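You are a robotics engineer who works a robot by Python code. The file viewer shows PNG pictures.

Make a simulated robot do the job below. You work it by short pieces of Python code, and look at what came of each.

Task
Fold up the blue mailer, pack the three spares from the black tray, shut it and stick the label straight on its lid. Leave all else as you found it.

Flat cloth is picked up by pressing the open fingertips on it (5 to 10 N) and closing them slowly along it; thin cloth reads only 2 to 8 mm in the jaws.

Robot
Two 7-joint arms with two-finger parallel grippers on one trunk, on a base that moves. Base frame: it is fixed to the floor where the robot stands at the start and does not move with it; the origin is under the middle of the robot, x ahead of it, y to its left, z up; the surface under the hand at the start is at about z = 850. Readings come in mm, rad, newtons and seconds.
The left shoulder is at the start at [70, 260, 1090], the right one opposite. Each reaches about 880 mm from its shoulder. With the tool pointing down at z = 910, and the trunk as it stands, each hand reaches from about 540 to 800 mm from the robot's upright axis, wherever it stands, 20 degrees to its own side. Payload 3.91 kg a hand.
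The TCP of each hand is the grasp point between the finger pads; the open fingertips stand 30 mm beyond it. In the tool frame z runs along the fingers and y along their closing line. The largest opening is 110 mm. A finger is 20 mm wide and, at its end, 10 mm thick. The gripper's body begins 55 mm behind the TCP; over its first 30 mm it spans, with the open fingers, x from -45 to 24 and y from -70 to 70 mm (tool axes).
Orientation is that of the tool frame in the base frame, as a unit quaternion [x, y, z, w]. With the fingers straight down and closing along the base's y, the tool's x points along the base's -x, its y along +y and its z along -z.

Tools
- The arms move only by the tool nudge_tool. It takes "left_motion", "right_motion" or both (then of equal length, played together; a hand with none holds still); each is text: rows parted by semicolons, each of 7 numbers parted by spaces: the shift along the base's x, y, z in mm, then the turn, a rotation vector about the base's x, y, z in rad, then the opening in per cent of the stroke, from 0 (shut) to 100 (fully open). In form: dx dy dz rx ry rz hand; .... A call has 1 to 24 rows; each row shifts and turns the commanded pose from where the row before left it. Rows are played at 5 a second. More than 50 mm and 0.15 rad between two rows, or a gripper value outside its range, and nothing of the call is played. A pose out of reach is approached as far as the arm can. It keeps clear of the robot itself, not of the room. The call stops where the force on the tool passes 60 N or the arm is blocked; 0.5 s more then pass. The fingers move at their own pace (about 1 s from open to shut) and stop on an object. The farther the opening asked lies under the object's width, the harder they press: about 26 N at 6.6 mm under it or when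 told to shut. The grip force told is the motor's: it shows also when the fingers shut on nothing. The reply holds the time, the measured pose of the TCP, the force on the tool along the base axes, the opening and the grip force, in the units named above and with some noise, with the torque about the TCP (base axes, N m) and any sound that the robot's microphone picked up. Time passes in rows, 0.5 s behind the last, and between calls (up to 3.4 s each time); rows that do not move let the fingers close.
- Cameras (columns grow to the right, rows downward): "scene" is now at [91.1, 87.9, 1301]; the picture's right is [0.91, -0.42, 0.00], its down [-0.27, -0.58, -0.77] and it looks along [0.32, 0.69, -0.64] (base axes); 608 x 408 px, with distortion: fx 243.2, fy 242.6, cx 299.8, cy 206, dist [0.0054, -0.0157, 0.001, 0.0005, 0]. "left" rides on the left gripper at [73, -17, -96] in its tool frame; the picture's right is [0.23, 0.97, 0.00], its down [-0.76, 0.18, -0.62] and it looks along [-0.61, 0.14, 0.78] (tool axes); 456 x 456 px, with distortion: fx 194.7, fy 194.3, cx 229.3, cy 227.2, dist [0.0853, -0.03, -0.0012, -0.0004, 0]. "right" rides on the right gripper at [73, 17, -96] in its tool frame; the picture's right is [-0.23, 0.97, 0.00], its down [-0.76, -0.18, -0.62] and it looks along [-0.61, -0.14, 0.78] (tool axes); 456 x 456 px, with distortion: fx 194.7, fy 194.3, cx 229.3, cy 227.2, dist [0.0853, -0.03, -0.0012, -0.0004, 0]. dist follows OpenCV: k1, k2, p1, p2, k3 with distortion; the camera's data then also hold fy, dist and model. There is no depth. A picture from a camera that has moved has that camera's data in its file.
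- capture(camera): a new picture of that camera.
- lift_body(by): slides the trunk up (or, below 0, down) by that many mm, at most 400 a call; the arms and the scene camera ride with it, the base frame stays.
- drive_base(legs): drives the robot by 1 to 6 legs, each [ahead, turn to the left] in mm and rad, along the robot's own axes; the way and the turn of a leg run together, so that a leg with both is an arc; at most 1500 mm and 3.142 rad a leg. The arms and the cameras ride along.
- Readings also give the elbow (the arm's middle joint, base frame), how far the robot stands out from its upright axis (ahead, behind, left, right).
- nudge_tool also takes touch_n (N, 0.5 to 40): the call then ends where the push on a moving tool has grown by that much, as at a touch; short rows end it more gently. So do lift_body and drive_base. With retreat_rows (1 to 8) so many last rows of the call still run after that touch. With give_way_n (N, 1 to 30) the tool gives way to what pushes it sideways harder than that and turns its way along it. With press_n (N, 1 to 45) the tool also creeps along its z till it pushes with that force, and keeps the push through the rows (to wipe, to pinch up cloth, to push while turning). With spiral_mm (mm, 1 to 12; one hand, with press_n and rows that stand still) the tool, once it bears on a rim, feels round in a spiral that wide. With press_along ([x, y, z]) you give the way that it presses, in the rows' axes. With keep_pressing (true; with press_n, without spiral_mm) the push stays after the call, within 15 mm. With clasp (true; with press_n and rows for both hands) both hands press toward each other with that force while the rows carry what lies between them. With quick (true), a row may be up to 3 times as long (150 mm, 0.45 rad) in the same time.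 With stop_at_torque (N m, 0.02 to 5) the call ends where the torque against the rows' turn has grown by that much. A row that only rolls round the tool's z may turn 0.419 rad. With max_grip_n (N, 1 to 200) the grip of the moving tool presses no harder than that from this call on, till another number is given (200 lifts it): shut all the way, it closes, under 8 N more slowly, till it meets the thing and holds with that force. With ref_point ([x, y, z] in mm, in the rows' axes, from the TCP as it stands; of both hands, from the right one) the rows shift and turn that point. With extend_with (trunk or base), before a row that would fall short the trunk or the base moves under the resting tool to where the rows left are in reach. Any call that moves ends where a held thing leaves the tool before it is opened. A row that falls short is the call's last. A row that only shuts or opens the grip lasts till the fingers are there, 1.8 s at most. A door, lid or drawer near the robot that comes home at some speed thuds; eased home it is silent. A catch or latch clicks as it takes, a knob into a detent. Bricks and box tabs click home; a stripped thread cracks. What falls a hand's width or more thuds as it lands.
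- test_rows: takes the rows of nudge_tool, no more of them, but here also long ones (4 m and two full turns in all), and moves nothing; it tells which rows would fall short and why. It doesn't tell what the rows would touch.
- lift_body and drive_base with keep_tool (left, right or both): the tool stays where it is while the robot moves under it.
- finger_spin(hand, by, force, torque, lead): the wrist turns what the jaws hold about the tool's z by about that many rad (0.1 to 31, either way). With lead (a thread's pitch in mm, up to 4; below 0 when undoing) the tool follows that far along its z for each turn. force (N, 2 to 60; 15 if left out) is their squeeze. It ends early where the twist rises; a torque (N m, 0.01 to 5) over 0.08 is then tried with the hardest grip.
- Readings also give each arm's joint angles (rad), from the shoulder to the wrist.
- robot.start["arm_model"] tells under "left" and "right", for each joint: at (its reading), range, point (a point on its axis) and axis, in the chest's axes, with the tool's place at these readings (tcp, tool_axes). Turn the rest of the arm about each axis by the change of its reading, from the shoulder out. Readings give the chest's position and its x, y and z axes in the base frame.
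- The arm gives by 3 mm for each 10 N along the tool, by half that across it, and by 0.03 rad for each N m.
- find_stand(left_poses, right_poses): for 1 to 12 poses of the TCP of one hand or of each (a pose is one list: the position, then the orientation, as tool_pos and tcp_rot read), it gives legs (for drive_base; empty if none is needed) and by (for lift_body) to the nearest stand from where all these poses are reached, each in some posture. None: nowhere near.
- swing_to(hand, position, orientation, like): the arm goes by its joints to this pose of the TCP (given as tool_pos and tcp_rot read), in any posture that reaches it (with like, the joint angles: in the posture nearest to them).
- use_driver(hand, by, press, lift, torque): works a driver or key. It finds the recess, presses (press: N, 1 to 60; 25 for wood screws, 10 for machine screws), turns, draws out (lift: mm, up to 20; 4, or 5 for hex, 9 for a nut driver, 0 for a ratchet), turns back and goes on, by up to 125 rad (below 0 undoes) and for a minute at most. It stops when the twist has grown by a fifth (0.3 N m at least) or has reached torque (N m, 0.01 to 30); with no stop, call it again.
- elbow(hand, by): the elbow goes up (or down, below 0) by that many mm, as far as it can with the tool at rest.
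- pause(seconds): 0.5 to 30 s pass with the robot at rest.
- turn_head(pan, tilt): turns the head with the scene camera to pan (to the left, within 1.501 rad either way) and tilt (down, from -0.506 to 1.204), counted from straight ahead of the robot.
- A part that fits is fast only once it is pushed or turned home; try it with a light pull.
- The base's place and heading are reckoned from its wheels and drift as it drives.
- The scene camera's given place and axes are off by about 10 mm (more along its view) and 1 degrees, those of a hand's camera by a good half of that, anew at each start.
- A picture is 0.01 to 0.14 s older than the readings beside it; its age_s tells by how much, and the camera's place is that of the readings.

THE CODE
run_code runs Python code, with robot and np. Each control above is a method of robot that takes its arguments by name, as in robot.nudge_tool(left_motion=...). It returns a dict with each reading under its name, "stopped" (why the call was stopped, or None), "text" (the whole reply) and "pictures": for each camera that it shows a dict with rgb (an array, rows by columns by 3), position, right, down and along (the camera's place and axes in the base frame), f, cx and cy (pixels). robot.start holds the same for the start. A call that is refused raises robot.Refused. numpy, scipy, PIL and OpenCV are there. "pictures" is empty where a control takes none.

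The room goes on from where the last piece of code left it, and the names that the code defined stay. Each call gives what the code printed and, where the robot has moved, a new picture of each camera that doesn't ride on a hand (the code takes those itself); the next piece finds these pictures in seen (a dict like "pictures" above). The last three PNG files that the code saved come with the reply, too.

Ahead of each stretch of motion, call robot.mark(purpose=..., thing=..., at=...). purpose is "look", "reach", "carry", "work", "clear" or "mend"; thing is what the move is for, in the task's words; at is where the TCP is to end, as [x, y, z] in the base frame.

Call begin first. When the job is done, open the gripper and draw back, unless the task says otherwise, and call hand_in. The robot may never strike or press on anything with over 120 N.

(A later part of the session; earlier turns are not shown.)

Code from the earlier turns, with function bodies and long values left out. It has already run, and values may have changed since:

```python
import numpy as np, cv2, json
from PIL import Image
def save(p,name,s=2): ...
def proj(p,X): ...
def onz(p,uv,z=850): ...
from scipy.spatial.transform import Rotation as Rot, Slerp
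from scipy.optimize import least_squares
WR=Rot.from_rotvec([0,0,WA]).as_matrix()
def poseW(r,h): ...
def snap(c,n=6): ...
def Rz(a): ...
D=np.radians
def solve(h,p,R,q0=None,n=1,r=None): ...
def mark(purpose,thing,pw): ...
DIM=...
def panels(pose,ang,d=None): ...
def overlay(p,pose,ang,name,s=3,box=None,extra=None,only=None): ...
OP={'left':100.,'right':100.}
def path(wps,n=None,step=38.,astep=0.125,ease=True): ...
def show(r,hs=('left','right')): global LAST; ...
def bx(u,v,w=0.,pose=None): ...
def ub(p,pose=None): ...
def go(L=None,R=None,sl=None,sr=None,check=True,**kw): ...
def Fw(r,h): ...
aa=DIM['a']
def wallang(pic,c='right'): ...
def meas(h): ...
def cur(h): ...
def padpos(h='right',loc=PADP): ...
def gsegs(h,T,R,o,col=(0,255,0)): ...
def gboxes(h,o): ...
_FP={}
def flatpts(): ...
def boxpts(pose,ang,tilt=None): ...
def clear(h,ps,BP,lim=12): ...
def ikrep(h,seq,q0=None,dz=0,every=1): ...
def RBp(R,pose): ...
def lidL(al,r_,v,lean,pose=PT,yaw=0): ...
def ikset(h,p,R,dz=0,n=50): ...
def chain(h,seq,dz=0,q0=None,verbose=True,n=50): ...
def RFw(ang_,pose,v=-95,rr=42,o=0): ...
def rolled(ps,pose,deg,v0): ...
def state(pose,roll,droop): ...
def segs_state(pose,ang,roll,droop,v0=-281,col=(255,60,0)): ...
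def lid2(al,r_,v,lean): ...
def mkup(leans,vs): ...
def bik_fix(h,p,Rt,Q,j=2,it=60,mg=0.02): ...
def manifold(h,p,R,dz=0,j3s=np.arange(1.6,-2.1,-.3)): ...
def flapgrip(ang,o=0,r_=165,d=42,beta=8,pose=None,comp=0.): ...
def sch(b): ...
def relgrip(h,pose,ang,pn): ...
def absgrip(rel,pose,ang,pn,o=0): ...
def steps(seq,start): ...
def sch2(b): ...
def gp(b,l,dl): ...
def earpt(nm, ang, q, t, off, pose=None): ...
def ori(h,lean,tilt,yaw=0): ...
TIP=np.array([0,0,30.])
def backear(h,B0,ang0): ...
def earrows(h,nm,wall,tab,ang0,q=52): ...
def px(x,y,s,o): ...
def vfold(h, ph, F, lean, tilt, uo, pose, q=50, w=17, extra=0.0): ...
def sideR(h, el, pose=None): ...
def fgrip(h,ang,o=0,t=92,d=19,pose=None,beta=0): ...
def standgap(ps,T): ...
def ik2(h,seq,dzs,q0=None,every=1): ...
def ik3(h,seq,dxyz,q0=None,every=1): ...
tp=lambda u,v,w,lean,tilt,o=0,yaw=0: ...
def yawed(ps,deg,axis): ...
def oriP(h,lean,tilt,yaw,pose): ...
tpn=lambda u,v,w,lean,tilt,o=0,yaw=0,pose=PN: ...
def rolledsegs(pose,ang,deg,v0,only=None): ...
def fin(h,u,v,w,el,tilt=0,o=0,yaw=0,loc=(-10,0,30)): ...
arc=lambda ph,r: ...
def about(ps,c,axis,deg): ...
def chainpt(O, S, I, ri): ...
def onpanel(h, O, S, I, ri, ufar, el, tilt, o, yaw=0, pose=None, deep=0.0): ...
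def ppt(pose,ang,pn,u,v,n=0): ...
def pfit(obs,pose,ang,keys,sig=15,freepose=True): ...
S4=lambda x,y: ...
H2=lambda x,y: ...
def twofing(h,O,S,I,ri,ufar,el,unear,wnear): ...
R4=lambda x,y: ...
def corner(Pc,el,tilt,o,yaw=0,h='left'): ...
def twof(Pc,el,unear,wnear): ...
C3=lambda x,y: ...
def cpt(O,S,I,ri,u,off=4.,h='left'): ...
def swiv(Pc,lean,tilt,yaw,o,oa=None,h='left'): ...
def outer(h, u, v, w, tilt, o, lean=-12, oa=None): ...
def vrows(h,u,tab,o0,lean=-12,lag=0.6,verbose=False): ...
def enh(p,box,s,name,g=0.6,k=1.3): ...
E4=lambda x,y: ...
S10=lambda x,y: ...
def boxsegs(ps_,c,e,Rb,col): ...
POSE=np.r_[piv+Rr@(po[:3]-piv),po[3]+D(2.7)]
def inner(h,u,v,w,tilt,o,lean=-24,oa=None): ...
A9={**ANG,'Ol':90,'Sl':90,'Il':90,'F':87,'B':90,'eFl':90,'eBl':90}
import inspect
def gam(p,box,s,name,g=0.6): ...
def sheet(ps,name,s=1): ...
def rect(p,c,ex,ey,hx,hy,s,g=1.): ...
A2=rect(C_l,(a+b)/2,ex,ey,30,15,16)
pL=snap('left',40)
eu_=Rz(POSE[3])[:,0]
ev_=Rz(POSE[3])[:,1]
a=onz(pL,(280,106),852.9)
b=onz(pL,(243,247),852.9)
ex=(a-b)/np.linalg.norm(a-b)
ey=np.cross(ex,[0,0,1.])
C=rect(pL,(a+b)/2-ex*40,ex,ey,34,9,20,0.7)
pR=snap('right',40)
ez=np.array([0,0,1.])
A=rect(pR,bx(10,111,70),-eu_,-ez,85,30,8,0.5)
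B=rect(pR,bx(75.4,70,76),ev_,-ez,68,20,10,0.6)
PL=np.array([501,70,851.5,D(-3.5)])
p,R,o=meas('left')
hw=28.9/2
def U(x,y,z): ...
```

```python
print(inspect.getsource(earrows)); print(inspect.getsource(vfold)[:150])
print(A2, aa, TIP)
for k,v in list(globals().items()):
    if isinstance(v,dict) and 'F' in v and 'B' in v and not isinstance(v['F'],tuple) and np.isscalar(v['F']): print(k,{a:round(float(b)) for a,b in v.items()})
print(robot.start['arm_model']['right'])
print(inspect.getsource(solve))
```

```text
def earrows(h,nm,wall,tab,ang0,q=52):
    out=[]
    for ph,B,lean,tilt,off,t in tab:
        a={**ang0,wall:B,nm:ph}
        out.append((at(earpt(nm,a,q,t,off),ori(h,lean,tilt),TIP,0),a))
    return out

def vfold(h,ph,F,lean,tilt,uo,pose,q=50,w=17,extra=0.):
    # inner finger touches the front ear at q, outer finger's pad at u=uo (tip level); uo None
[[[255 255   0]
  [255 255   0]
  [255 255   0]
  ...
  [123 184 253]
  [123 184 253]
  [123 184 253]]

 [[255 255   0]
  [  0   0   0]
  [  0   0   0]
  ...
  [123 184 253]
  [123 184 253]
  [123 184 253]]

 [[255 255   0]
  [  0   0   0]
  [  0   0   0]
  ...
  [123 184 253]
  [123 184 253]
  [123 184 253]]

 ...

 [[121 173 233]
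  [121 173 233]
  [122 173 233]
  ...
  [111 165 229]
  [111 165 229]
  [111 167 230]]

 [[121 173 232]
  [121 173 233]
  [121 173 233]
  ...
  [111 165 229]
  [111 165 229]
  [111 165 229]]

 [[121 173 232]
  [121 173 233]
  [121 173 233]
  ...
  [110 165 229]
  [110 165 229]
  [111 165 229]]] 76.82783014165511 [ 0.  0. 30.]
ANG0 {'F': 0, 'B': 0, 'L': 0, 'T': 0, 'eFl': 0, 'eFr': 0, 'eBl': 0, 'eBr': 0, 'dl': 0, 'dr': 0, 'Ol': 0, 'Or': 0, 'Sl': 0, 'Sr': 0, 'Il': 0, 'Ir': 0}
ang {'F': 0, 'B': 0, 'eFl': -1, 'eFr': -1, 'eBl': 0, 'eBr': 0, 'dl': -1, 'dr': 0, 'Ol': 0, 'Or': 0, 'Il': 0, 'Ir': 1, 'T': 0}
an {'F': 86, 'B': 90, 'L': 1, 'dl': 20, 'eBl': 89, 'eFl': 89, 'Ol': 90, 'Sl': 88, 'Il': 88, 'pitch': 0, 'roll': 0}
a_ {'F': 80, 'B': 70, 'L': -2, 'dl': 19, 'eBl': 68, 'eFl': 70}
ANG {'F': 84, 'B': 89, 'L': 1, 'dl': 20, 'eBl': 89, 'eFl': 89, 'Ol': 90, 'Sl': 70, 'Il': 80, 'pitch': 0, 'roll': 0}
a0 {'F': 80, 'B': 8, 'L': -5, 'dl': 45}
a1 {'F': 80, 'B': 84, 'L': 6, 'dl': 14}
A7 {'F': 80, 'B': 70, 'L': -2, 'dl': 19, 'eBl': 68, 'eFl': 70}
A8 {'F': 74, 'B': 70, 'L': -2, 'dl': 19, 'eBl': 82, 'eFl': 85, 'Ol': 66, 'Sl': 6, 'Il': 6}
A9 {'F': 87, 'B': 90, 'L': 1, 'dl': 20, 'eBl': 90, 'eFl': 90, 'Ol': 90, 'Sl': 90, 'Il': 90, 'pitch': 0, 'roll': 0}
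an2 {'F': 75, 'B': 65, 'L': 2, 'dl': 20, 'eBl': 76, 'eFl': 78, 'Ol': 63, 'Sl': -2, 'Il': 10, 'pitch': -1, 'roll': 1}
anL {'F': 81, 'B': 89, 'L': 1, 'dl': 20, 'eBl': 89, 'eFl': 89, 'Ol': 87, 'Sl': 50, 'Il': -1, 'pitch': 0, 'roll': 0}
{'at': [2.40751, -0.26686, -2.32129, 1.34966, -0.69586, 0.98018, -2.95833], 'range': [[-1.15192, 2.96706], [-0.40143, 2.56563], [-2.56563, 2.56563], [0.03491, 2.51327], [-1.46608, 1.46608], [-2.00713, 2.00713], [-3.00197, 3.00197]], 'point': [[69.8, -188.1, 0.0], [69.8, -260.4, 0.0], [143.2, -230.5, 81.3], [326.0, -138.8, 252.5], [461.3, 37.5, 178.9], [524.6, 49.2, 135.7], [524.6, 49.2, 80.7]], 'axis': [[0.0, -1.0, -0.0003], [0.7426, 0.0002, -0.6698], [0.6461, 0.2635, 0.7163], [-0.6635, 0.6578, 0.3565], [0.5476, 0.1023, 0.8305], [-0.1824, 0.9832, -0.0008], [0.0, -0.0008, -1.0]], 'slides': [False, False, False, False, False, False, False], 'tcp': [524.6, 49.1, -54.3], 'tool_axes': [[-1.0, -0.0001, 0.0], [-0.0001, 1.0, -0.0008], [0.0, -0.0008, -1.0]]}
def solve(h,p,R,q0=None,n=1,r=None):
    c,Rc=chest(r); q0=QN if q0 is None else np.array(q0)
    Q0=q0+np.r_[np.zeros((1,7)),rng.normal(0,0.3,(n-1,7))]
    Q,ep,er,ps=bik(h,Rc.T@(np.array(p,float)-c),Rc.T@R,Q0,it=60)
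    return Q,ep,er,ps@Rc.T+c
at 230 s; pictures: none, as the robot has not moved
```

```python
A2=dict(A9); 
def camat(h,p,R,like):
    pos=np.array([73,17 if h=='right' else -17,-96.]); 
    p0,R0,_=meas(h); Q=R@R0.T
    c=dict(like); c['position']=p+Q@(np.array(like['position'])-p0)
    for k in('right','down','along'): c[k]=Q@np.array(like[k])
    return c
m=meas('right'); print(ub(m[0]))
for dg in (6,8,10,12,14):
    ps_=about(m,m[0],eu_,-dg); c=camat('right',ps_[0],ps_[1],pR)
    print(dg,ps_[1][:,2].round(2),ub(c['position']).round(0),proj(c,np.array([bx(40,111,0),bx(-40,111,0),bx(-70,111,0)])).round(0).tolist())
q=ik3('right',[about(cur('right'),m[0],eu_,-11)],[0,0,0])
```

```text
[  71.921 -127.032  169.6  ]
6 [ 0.06  0.99 -0.09] [  58. -228.  103.] [[233.0, -24.0], [309.0, -45.0], [338.0, -52.0]]
8 [ 0.06  0.99 -0.13] [  58. -230.  106.] [[235.0, -11.0], [307.0, -32.0], [335.0, -39.0]]
10 [ 0.06  0.98 -0.16] [  58. -232.  110.] [[236.0, 2.0], [306.0, -18.0], [333.0, -26.0]]
12 [ 0.06  0.98 -0.2 ] [  58. -234.  113.] [[237.0, 14.0], [305.0, -6.0], [331.0, -13.0]]
14 [ 0.06  0.97 -0.23] [  58. -236.  117.] [[238.0, 25.0], [303.0, 7.0], [329.0, -0.0]]
   0 [ 568.  -65. 1020.] q [ 0.63  0.59 -1.08  1.44 -0.59  0.51  0.5 ] err 0.0 0.000 elbow [ 354. -445. 1164.] wrist [ 557. -252. 1053.] stand 122
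at 230 s; pictures: none, as the robot has not moved
```

```python
def show(r,hs=('left','right')):
    global LAST; LAST=r
    print('t',r['time_s'],'stopped:',r['stopped'],'chest z',r['chest position'][2])
    for h in hs:
        p,R=poseW(r,h)
        print(' ',h[0].upper(),p.round(1),'z',R[:,2].round(3),'y',R[:,1].round(3),'F',(np.array(r[h+'_contact_force'])@WR).round(1),'M',(np.array(r[h+'_moment'])@WR).round(2),'op',r[h+'_opening'],r[h+'_finger_force'],'q',np.round(r[h+'_joint angles'],2))
    known=('time_s','trunk travel','robot x','stands out','chest ','head pan','left joints allow','right joints allow')+tuple(h+'_'+k for h in('left','right') for k in('tool_pos','tcp_rot','contact_force','mean force','moment','opening','finger_force','joint angles','elbow'))
    for l in r['text'].split('\n'):
        if not l.startswith(known): print('  >>',l)
m=meas('right'); c0=cur('right')
e=about(m,m[0],eu_,-15.5); e=(e[0]+[0,0,-4],e[1],7)
seq=[(m[0],m[1],7),(m[0],m[1],7)]+path([(m[0],m[1],7),e],n=4)+[(e[0],e[1],0)]*2
print(steps(seq,c0))
mark('mend','mailer lid: hold it so that the tabs are in view',e[0])
r=go(R=seq)
pR1=snap('right',24); gam(pR1,(195,0,375,180),6,'R.png',0.55)
```

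```text
(np.float64(1.5176905281947037), 0.09837310329422634)
t 231.8 stopped: None chest z 1421.7
  L [486.1 189.2 891.6] z [ 0.385  0.24  -0.891] y [-0.073 -0.955 -0.288] F [-2.9 10.5 36.5] M [-0.74  1.03 -0.09] op 28.8 10.6 q [ 1.18  0.17 -2.23  1.77 -1.3  -0.88  0.1 ]
  R [ 567.7  -66.5 1015.4] z [ 0.071  0.962 -0.264] y [-0.997  0.063 -0.039] F [ 1.7 -1.2  0.3] M [ 0.03 -0.14 -0.12] op 2.6 26.1 q [ 0.64  0.6  -1.09  1.49 -0.61  0.4   0.52]
at 232 s; pictures: scene, R.png
```

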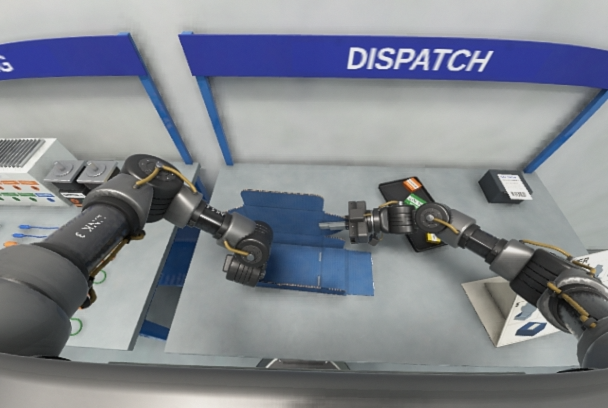

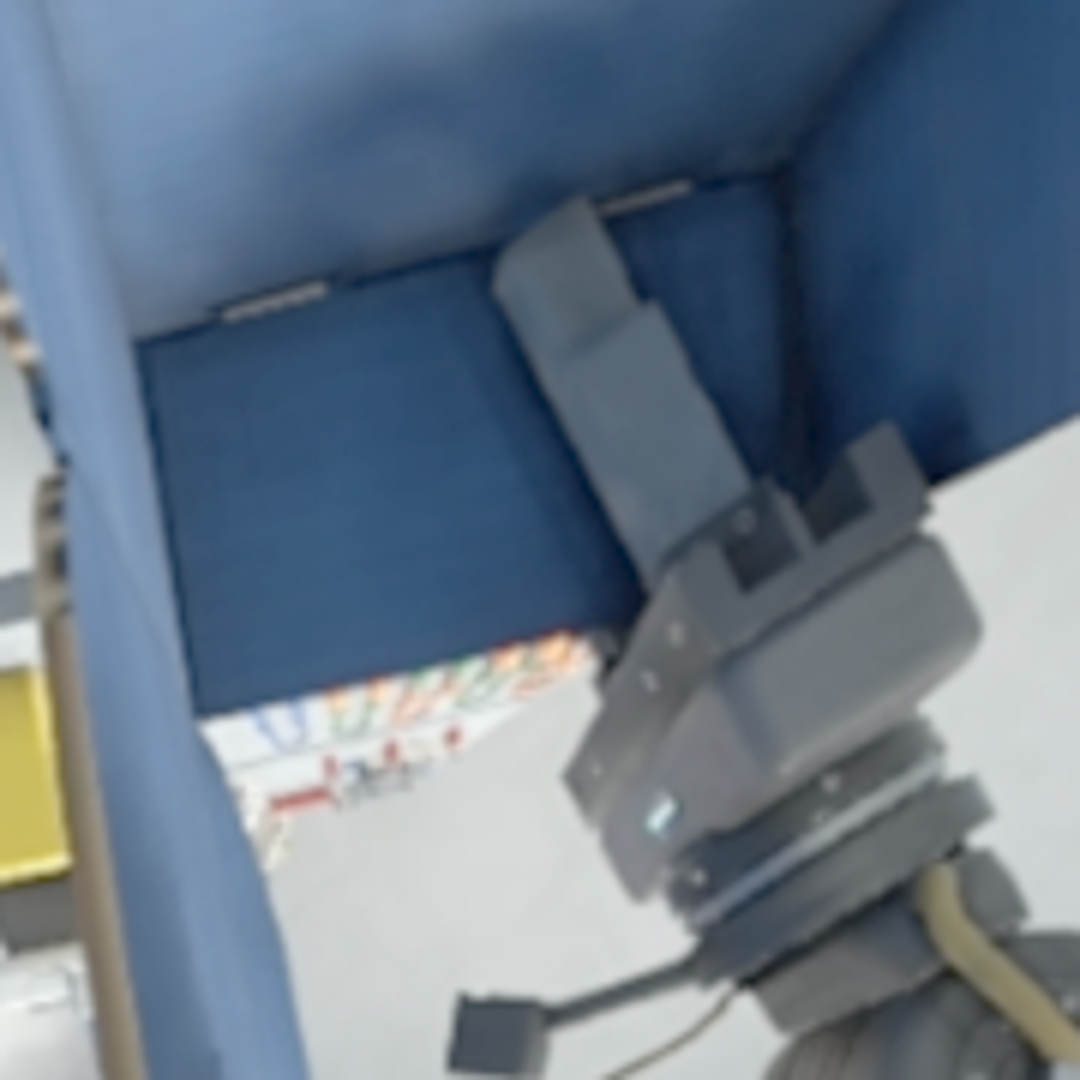

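```python
def footview(p,name='R.png',v=111):
    A_=rect(p,bx(5,v,45),-eu_,-ez,90,55,7,0.6)
    B_=rect(p,bx(44,v,8),-eu_,-ez,45,10,14,0.7)
    C_=rect(p,bx(-36,v,8),-eu_,-ez,45,10,14,0.7)
    Image.fromarray(np.vstack([A_,B_,C_])).save(name)
footview(pR1)
```

```text
at 232 s; pictures: R.png
```

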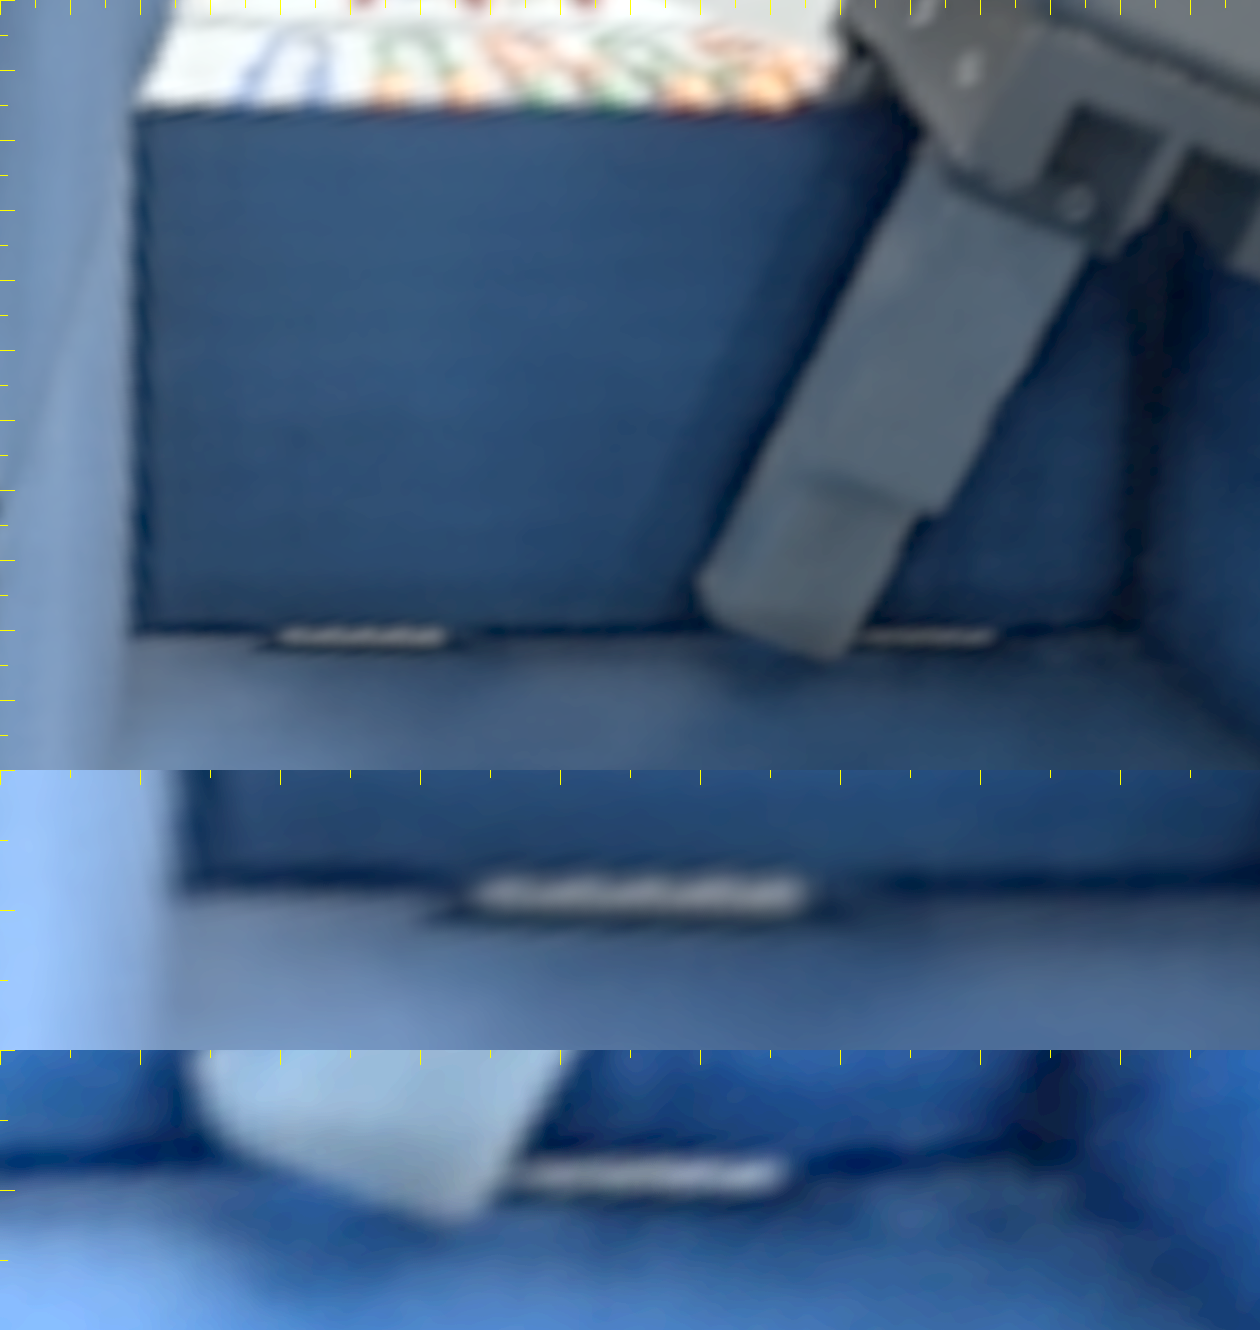

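```python
pS=snap('scene',24)
DIM.update(ho=77.6,hs=6.5,hi=74.7)
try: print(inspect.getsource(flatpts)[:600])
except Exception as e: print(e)
A9=dict(A9); PL=np.array([501,70,851.5,D(-3.5)])
overlay(pR1,PL,A9,'R.png',5,(180,0,456,200))
overlay(pS,PL,A9,'S.png',6,(220,170,400,310))
save(pR1,'L.png',2)
```

```text
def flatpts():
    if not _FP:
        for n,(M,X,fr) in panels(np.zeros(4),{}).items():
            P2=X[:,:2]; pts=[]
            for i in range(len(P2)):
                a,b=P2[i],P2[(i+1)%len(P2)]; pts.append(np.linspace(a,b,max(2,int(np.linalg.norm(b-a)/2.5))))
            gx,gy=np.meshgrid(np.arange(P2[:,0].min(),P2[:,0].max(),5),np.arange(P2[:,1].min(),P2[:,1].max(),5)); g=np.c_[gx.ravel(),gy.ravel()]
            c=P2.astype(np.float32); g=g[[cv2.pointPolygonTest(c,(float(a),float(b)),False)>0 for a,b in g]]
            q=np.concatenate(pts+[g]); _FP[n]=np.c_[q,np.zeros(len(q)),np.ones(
at 232 s; pictures: R.png, S.png, L.png
```

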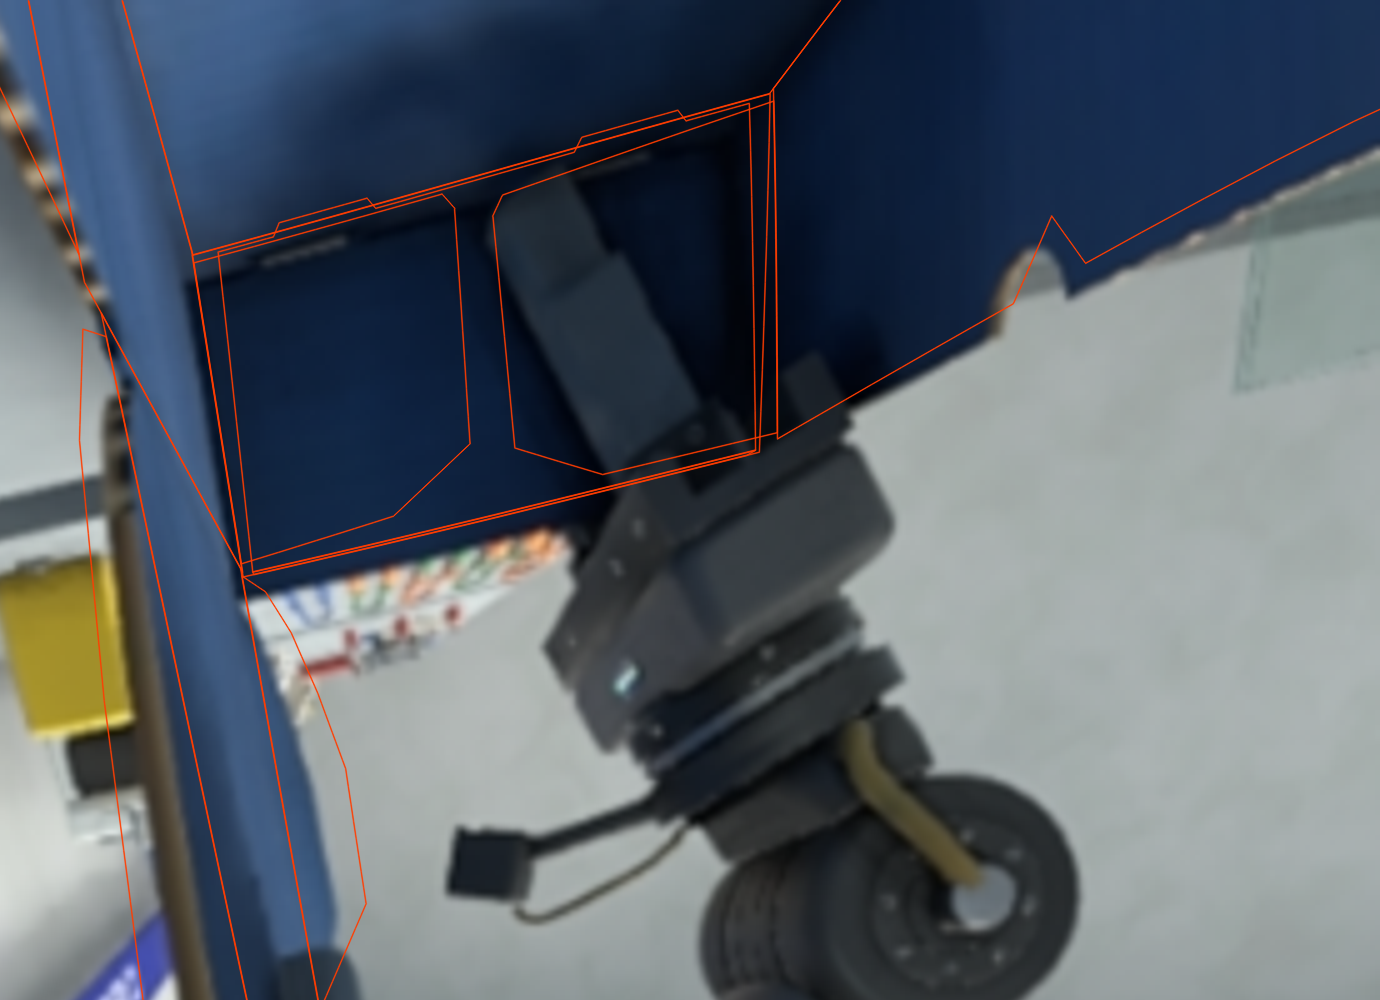

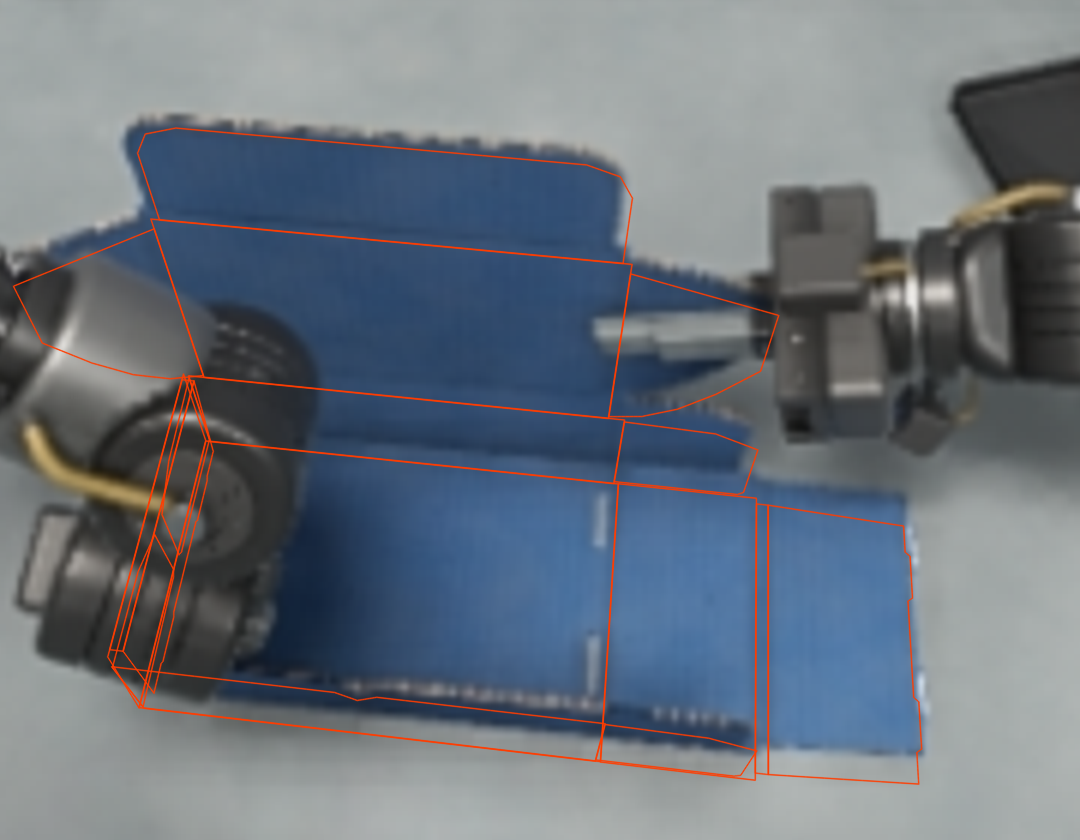

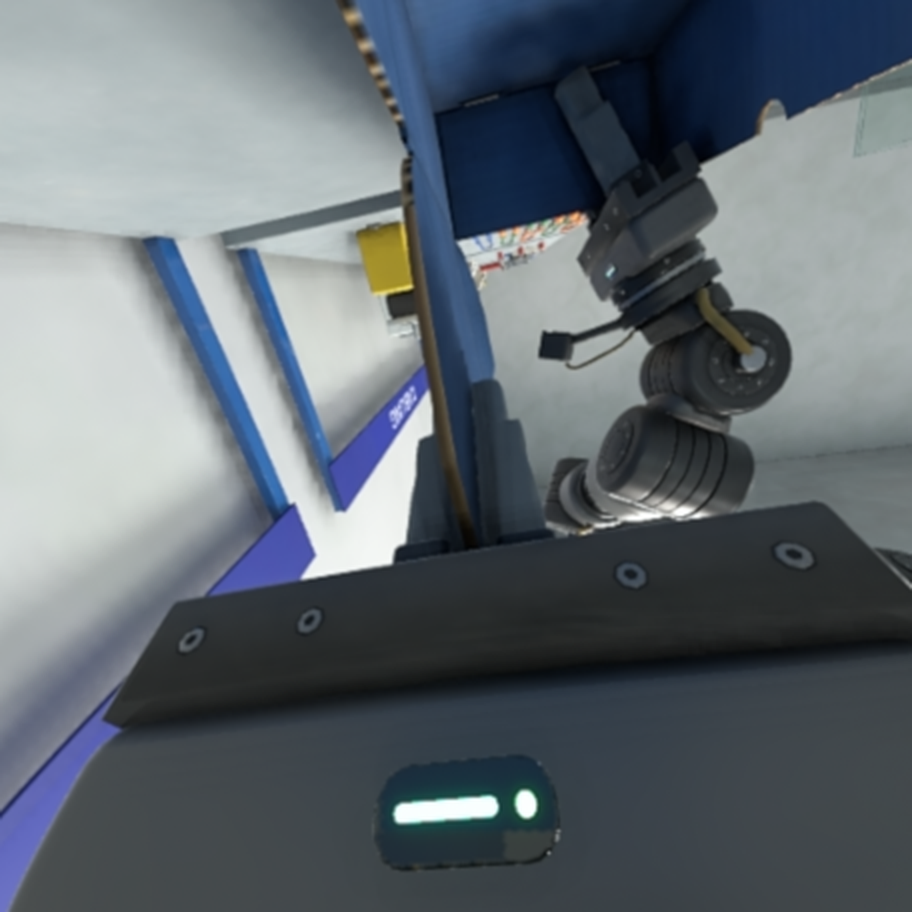

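```python
def rotcam(c,w,t=(0,0,0)):
    Q=Rot.from_rotvec(np.radians(w)).as_matrix(); c=dict(c)
    for k in('right','down','along'): c[k]=Q@np.array(c[k])
    c['position']=np.array(c['position'])+t
    return c
def pfit2(obs,pose,ang,keys,free=(),sig=15,sr=0.7,st=3.):
    x0=np.r_[pose[0],pose[1],np.degrees(pose[3]),[ang.get(k,0.) for k in keys],np.zeros(6*len(free))]; nk=len(keys)
    sg=np.r_[30,30,15,[1.5 if k in('pitch','roll') else sig for k in keys],np.tile([sr]*3+[st]*3,len(free))]
    def un(x):
        cs={id(c):rotcam(c,x[3+nk+6*i:6+nk+6*i],x[6+nk+6*i:9+nk+6*i]) for i,c in enumerate(free)}
        return np.array([x[0],x[1],pose[2],D(x[2])]),{**ang,**dict(zip(keys,x[3:3+nk]))},cs
    def res(x):
        p_,a_,cs=un(x); Pn=panels(p_,a_)
        return np.concatenate([2*(proj(cs.get(id(c),c),(Pn[pn][0]@np.array([*uv,0,1][:2]+[uv[2] if len(uv)>2 else 0,1]))[None,:3])[0]-pix) for c,pix,pn,uv in obs]+[(x-x0)/sg])
    s=least_squares(res,x0,loss='soft_l1'); p_,a_,cs=un(s.x)
    print('pfit',p_[:3].round(1),'yaw %.2f'%s.x[2],{k:round(float(a_[k]),1) for k in keys},'cam',s.x[3+nk:].round(1),'res',(np.linalg.norm(s.fun[:2*len(obs)].reshape(-1,2),axis=1)/2).round(1))
    return p_,a_,[cs[id(c)] for c in free]
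print(list(panels(PL,{}).keys()))
for n,(M,X,fr) in panels(np.zeros(4),{}).items(): print(n,X[:,:2].round(1).tolist())
```

```text
['base', 'F', 'B', 'L', 'T', 'eFl', 'eBl', 'dl', 'Ol', 'Sl', 'Il', 'eFr', 'eBr', 'dr', 'Or', 'Sr', 'Ir']
base [[-76.8, -119.0], [76.8, -119.0], [76.8, 119.0], [-76.8, 119.0]]
F [[-76.8, -116.5], [-152.7, -116.5], [-152.7, -10.0], [-142.7, 0.0], [-152.7, 10.0], [-152.7, 116.5], [-76.8, 116.5]]
B [[76.8, -116.5], [153.3, -116.5], [153.3, 116.5], [76.8, 116.5]]
L [[153.3, -108.0], [303.2, -108.0], [303.2, 108.0], [153.3, 108.0]]
T [[303.2, -104.0], [353.1, -104.0], [367.1, -98.0], [373.1, -84.0], [373.1, 84.0], [367.1, 98.0], [353.1, 104.0], [303.2, 104.0]]
eFl [[-79.3, 116.5], [-79.3, 185.5], [-82.8, 188.5], [-135.2, 188.5], [-148.2, 164.5], [-151.2, 116.5]]
eBl [[79.3, 116.5], [79.3, 185.5], [82.8, 188.5], [135.2, 188.5], [148.2, 164.5], [151.2, 116.5]]
dl [[155.3, 108.0], [159.3, 125.0], [171.3, 142.0], [191.3, 159.0], [219.3, 177.0], [272.3, 177.0], [295.3, 108.0]]
Ol [[-77.0, 119.0], [-77.0, 196.6], [77.0, 196.6], [77.0, 119.0]]
Sl [[-73.5, 196.6], [-73.5, 203.1], [73.5, 203.1], [73.5, 196.6]]
Il [[-73.5, 203.1], [-69.5, 277.8], [-54.0, 277.8], [-52.0, 280.3], [-28.0, 280.3], [-26.0, 277.8], [26.0, 277.8], [28.0, 280.3], [52.0, 280.3], [54.0, 277.8], [69.5, 277.8], [73.5, 203.1]]
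eFr [[-79.3, -116.5], [-79.3, -185.5], [-82.8, -188.5], [-135.2, -188.5], [-148.2, -164.5], [-151.2, -116.5]]
eBr [[79.3, -116.5], [79.3, -185.5], [82.8, -188.5], [135.2, -188.5], [148.2, -164.5], [151.2, -116.5]]
dr [[155.3, -108.0], [159.3, -125.0], [171.3, -142.0], [191.3, -159.0], [219.3, -177.0], [272.3, -177.0], [295.3, -108.0]]
Or [[-77.0, -119.0], [-77.0, -196.6], [77.0, -196.6], [77.0, -119.0]]
Sr [[-73.5, -196.6], [-73.5, -203.1], [73.5, -203.1], [73.5, -196.6]]
Ir [[-73.5, -203.1], [-69.5, -277.8], [-54.0, -277.8], [-52.0, -280.3], [-28.0, -280.3], [-26.0, -277.8], [26.0, -277.8], [28.0, -280.3], [52.0, -280.3], [54.0, -277.8], [69.5, -277.8], [73.5, -203.1]]
at 232 s; pictures: none, as the robot has not moved
```

```python
_FP.clear()
S_=lambda x,y:px(x,y,6,(220,170)); R_=lambda x,y:px(x,y,5,(180,0))
obs=[(pS,S_(905,492),'Ir',(69.5,-277.8)),(pS,S_(921,749),'Ir',(-69.5,-277.8)),(pS,S_(600,520),'base',(40,-112.5)),(pS,S_(593,662),'base',(-40,-112.5)),
(pS,S_(604,706),'F',(-152.7,-116.5)),(pS,S_(714,714),'eFr',(-148.2,-164.5)),(pS,S_(143,212),'L',(303.2,108)),(pS,S_(618,245),'L',(303.2,-108)),(pS,S_(612,462),'base',(76.8,-119)),(pS,S_(757,751),'Or',(-77,-196.6)),
(pR1,R_(305,252),'Il',(40,278.9,-1.4)),(pR1,R_(648,156),'Il',(-52,278.9,-1.4)),(pR1,R_(1000,337),'F',(-152.7,12,1.4)),(pR1,R_(1070,297),'F',(-152.7,-12,1.4)),(pR1,R_(243,600),'Il',(73.5,201.7,-1.4)),(pR1,R_(194,284),'Il',(69.5,277.8,-1.4)),(pR1,R_(728,136),'Il',(-69.5,277.8,-1.4))]
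POSE,AN,(cR,)=pfit2(obs,PL,A9,['F','B','L'],free=(pR1,))
overlay(cR,POSE,AN,'R.png',5,(180,0,456,200))
overlay(pS,POSE,AN,'S.png',6,(220,170,400,310))
```

```text
pfit [511.3  70.7 851.5] yaw -1.82 {'F': 81.6, 'B': 90.9, 'L': 1.4} cam [-0.4 -0.2  0.2  2.1  0.6 -3. ] res [1.7 0.8 0.1 0.1 0.9 1.1 0.3 1.2 0.2 0.6 0.1 1.8 2.  0.6 1.1 1.6 0.3]
at 232 s; pictures: R.png, S.png
```

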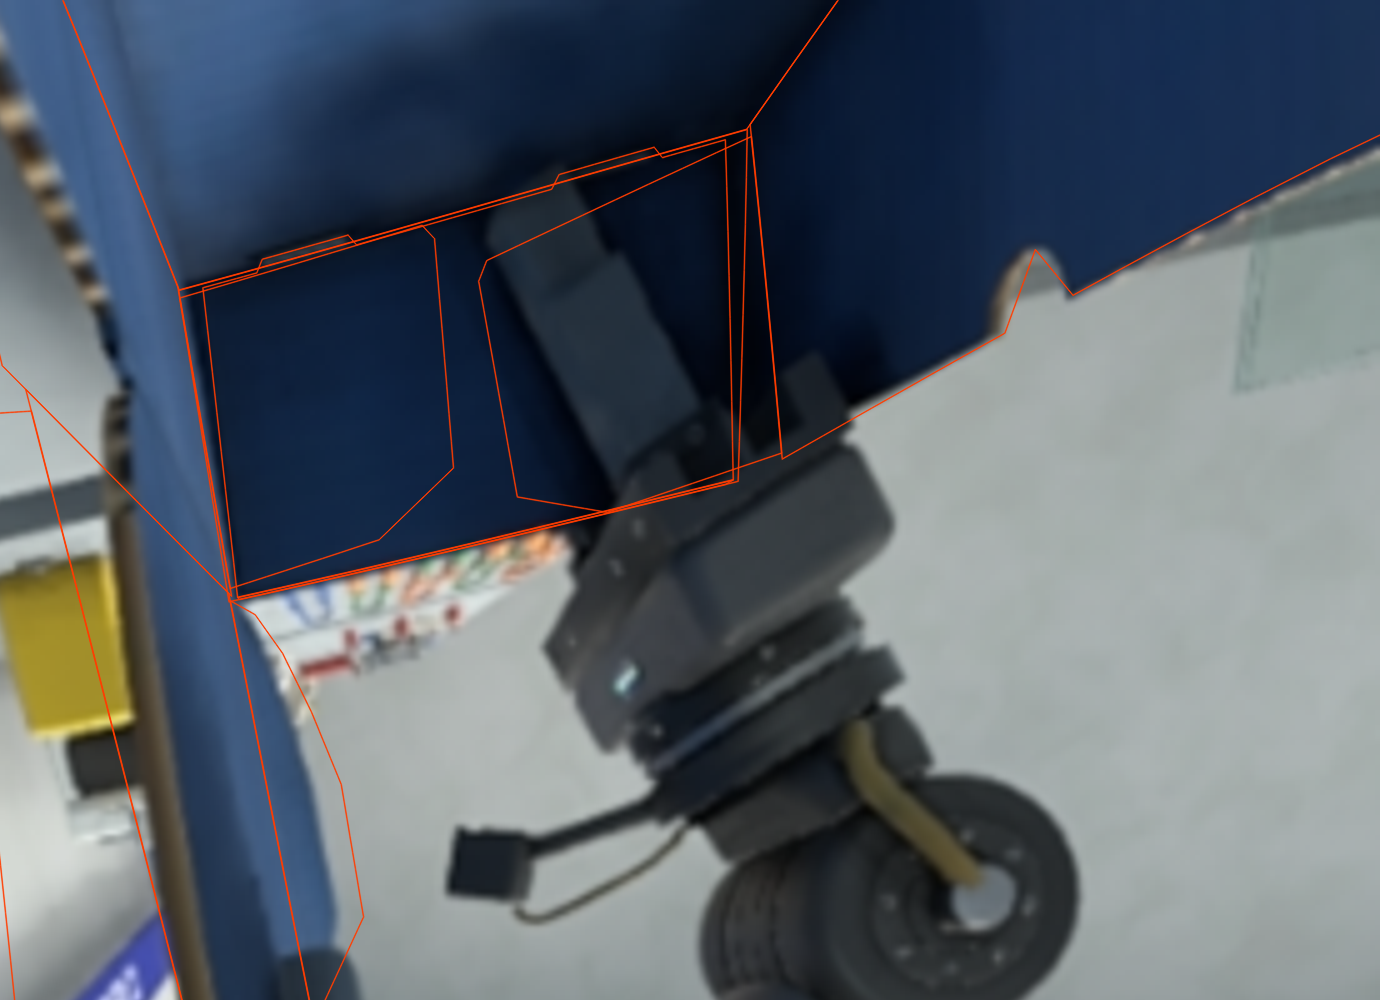

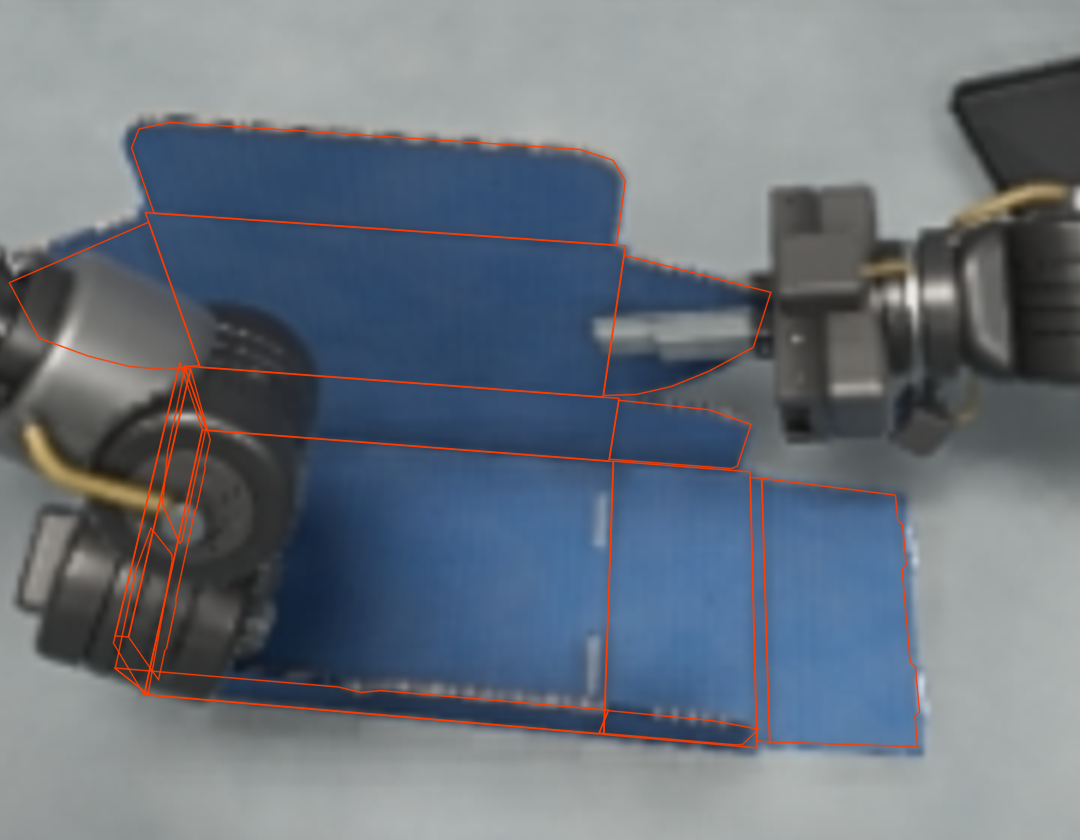

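```python
PS=POSE.copy(); POSE=PL.copy()
def strad(h,u,v,w,lean,tilt,o,oa=None,pose=None):
    # straddle a side wall; (u,|v|,w) is the lowest corner of the inner pad
    pose=POSE if pose is None else pose
    s=1 if h=='left' else -1; oa=o if oa is None else oa
    R=Rz(D(-s*90))@oriP(h,lean,tilt,0,pose)
    return (bx(u,s*v,w,pose)-R@np.array([-10,s*oa*.55,30]),R,o)
def keypts(h,ps,pose=None,oa=None):
    s=1 if h=='left' else -1; p,R,o=ps; hw=(o if oa is None else oa)*.55
    U=lambda x,y,z: ub(p+R@np.array([x,s*y,z]),pose)*[1,s,1]
    def atv(a,b,v): return a+(b-a)*(v-a[1])/(b[1]-a[1])
    def atw(a,b,w): return a+(b-a)*(w-a[2])/(b[2]-a[2])
    return 'tip %s low %.1f | blk@I %s blkIn %s | rail@I %s | outer@top %s'%(U(-10,hw,30).round(1),U(-10,hw+10,30)[2],atv(U(-45,20,-63),U(-45,-20,-63),114)[[0,2]].round(1),U(-45,20,-63).round(0),atv(U(-24,60,-55),U(-24,-60,-55),114)[[0,2]].round(1),atw(U(0,-hw,30),U(0,-hw,-50),78).round(1))
print(keypts('left',meas('left'),oa=28.8/1.1)); print(keypts('left',cur('left'),oa=28.8/1.1))
for u,w,ln in((-20.6,7,-24),(-8,12,-26),(6,17,-29),(22,23,-32)):
    print(u,w,ln,keypts('left',strad('left',u,112,w,ln,-16.5,32)))
q=ik3('left',[strad('left',22,112,23,-32,-16.5,32)],[0,0,0])
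```

```text
tip [-20.6 113.3   5.7] low 2.8 | blk@I [-87.2  82.6] blkIn [-88.  88.  75.] | rail@I [-64.7  83. ] | outer@top [-36.  121.9  78. ]
tip [-17.3 113.9  -4. ] low -7.1 | blk@I [-86.1  71.4] blkIn [-86.  86.  62.] | rail@I [-63.7  72.4] | outer@top [-39.3 117.4  78. ]
-20.6 7 -24 tip [-20.6 112.    7. ] low 4.2 | blk@I [-90.4  81.4] blkIn [-90.  90.  74.] | rail@I [-68.   82.6] | outer@top [-38.  127.7  78. ]
-8 12 -26 tip [ -8. 112.  12.] low 9.2 | blk@I [-80.2  83.8] blkIn [-80.  90.  77.] | rail@I [-57.8  85.9] | outer@top [-25.4 129.2  78. ]
6 17 -29 tip [  6. 112.  17.] low 14.2 | blk@I [-69.7  84.7] blkIn [-70.  91.  78.] | rail@I [-47.5  88. ] | outer@top [-12.1 130.6  78. ]
22 23 -32 tip [ 22. 112.  23.] low 20.2 | blk@I [-57.   86.5] blkIn [-57.  93.  80.] | rail@I [-34.9  91. ] | outer@top [  4.5 132.4  78. ]
   0 [523. 189. 909.] q [ 1.21  0.16 -2.26  1.77 -1.3  -1.04  0.14] err 0.0 0.000 elbow [ 492.  299. 1271.] wrist [ 420.  149. 1063.]
at 232 s; pictures: none, as the robot has not moved
```

```python
print(OP)
w0=strad('left',-19.5,112.5,8.5,-23.5,-16.5,28.5)
wps=[w0,strad('left',-8,112,13,-26,-16.5,28.5),strad('left',6,112,17.5,-29,-16.5,28.5),strad('left',24,112,22,-32,-16.5,28.5)]
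c0=cur('left'); mid=((c0[0]+w0[0])/2,Slerp([0,1],Rot.from_matrix([c0[1],w0[1]]))(0.5).as_matrix(),OP['left'])
seq=[mid,w0,w0]+path(wps,n=7)
print(steps(seq,c0))
mark('mend','mailer left wall: shift the grip along it to press its top',seq[-1][0])
r=go(L=seq)
pR2=snap('right',24); footview(pR2); pL=snap('left'); save(pL,'L.png')
```

```text
{'left': 10, 'right': 0}
(np.float64(7.530124399606299), 0.026364516405334902)
t 234.3 stopped: None chest z 1420.6
  L [522.6 187.  905.2] z [ 0.533  0.2   -0.822] y [-0.065 -0.959 -0.275] F [-4.4  2.7  2.8] M [-0.2   0.23 -0.33] op 31.3 1.3 q [ 1.21  0.17 -2.25  1.77 -1.27 -1.03  0.11]
  R [ 570.9  -68.  1015.1] z [ 0.079  0.962 -0.262] y [-0.997  0.071 -0.04 ] F [ 2.7 -3.1  5.7] M [-0.7  -0.1  -0.28] op 2.7 25.6 q [ 0.64  0.6  -1.09  1.5  -0.6   0.4   0.52]
at 234 s; pictures: scene, R.png, L.png
```

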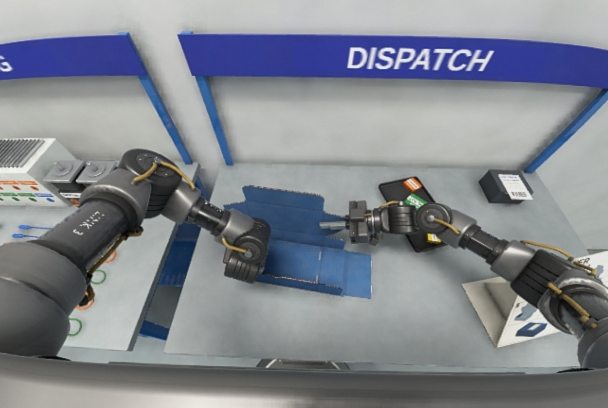

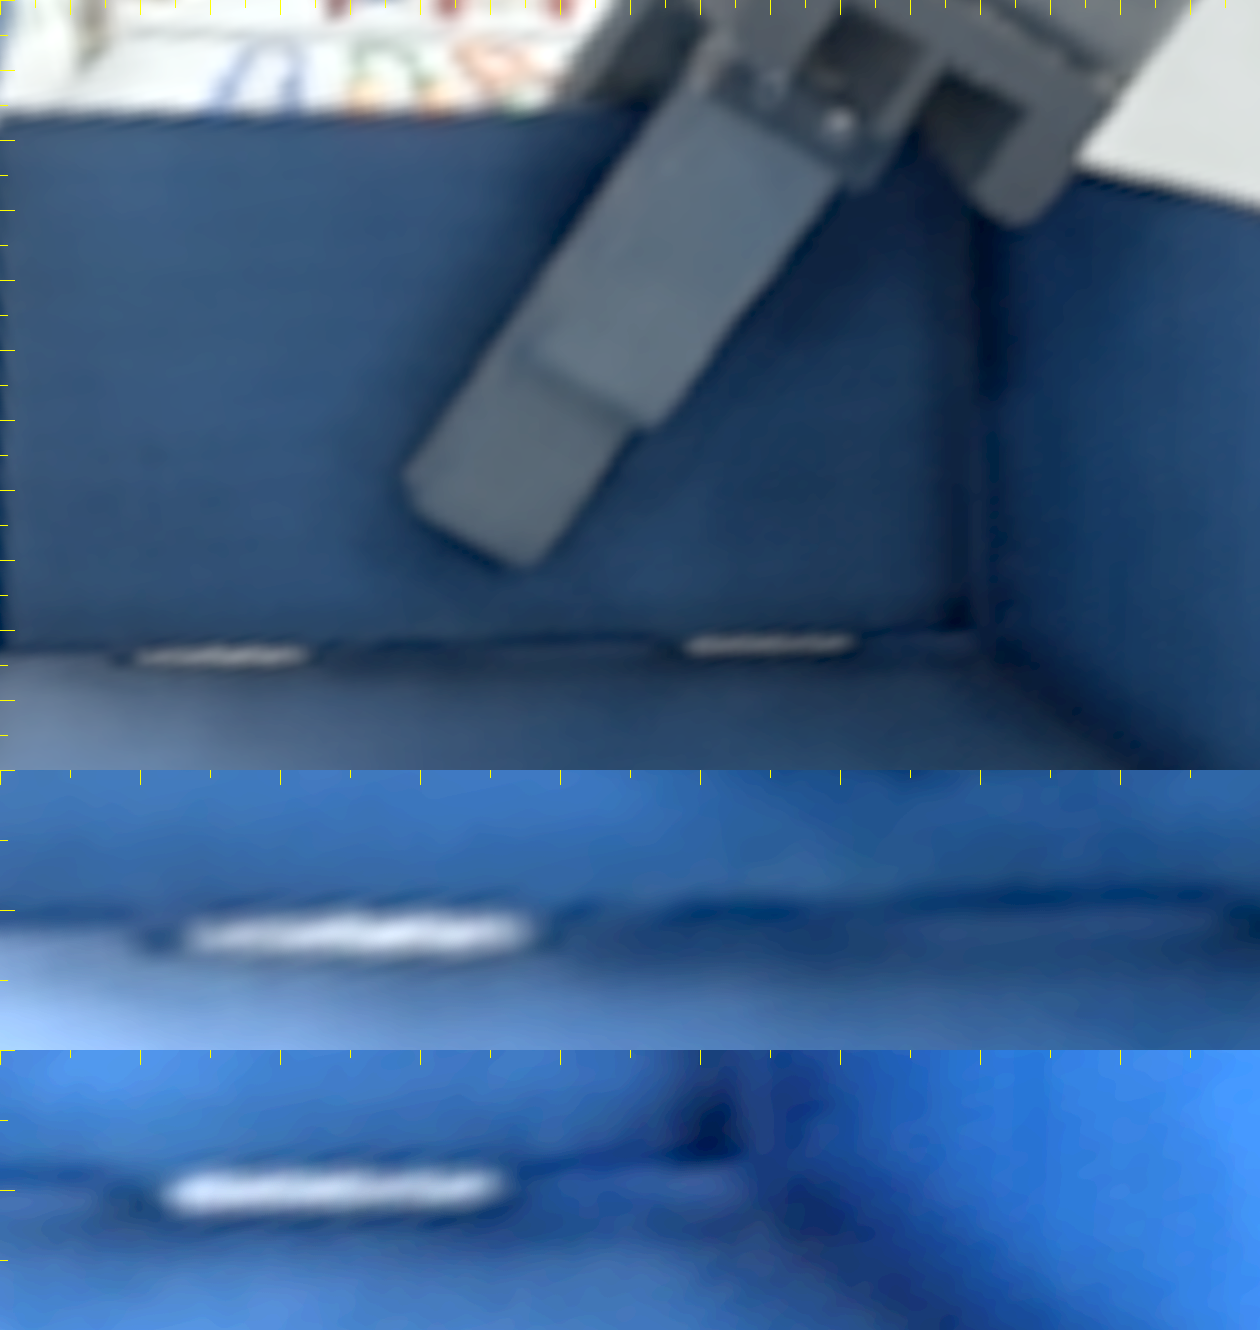

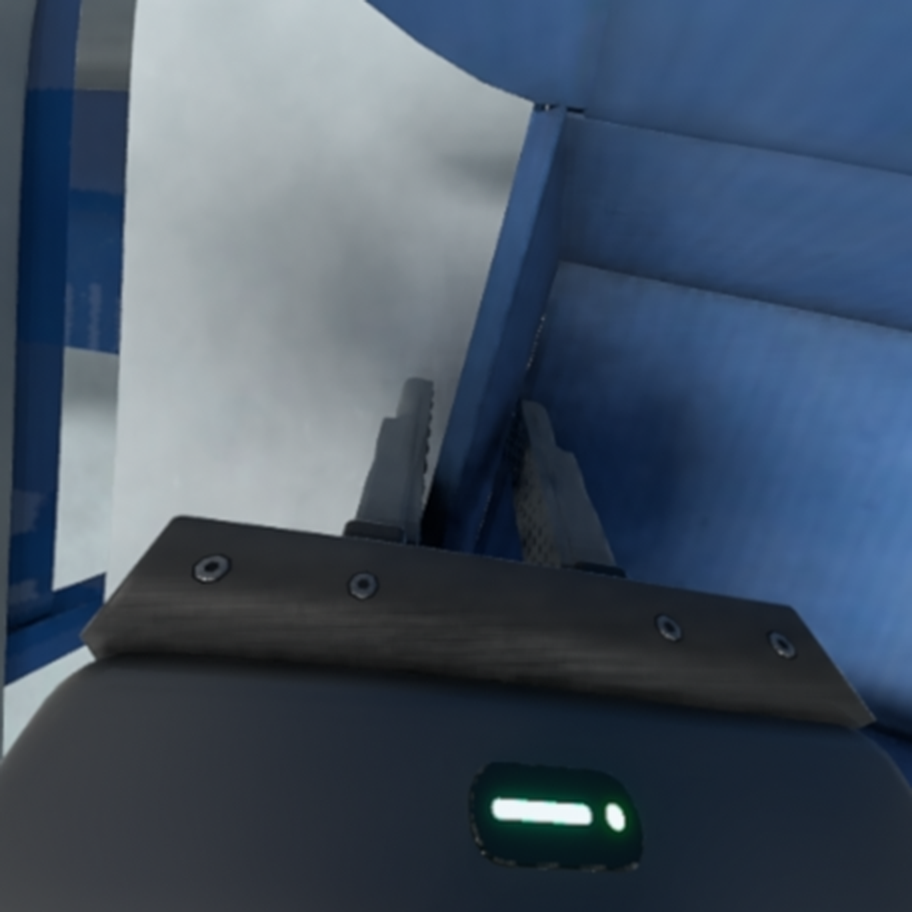

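```python
pS=snap('scene',16); pL=snap('left',16)
gam(pL,(190,20,456,300),4,'L.png',0.6); gam(pR2,(180,0,456,200),5,'R.png',0.55); gam(pS,(220,170,400,310),6,'S.png',0.8)
```

```text
at 234 s; pictures: L.png, R.png, S.png
```

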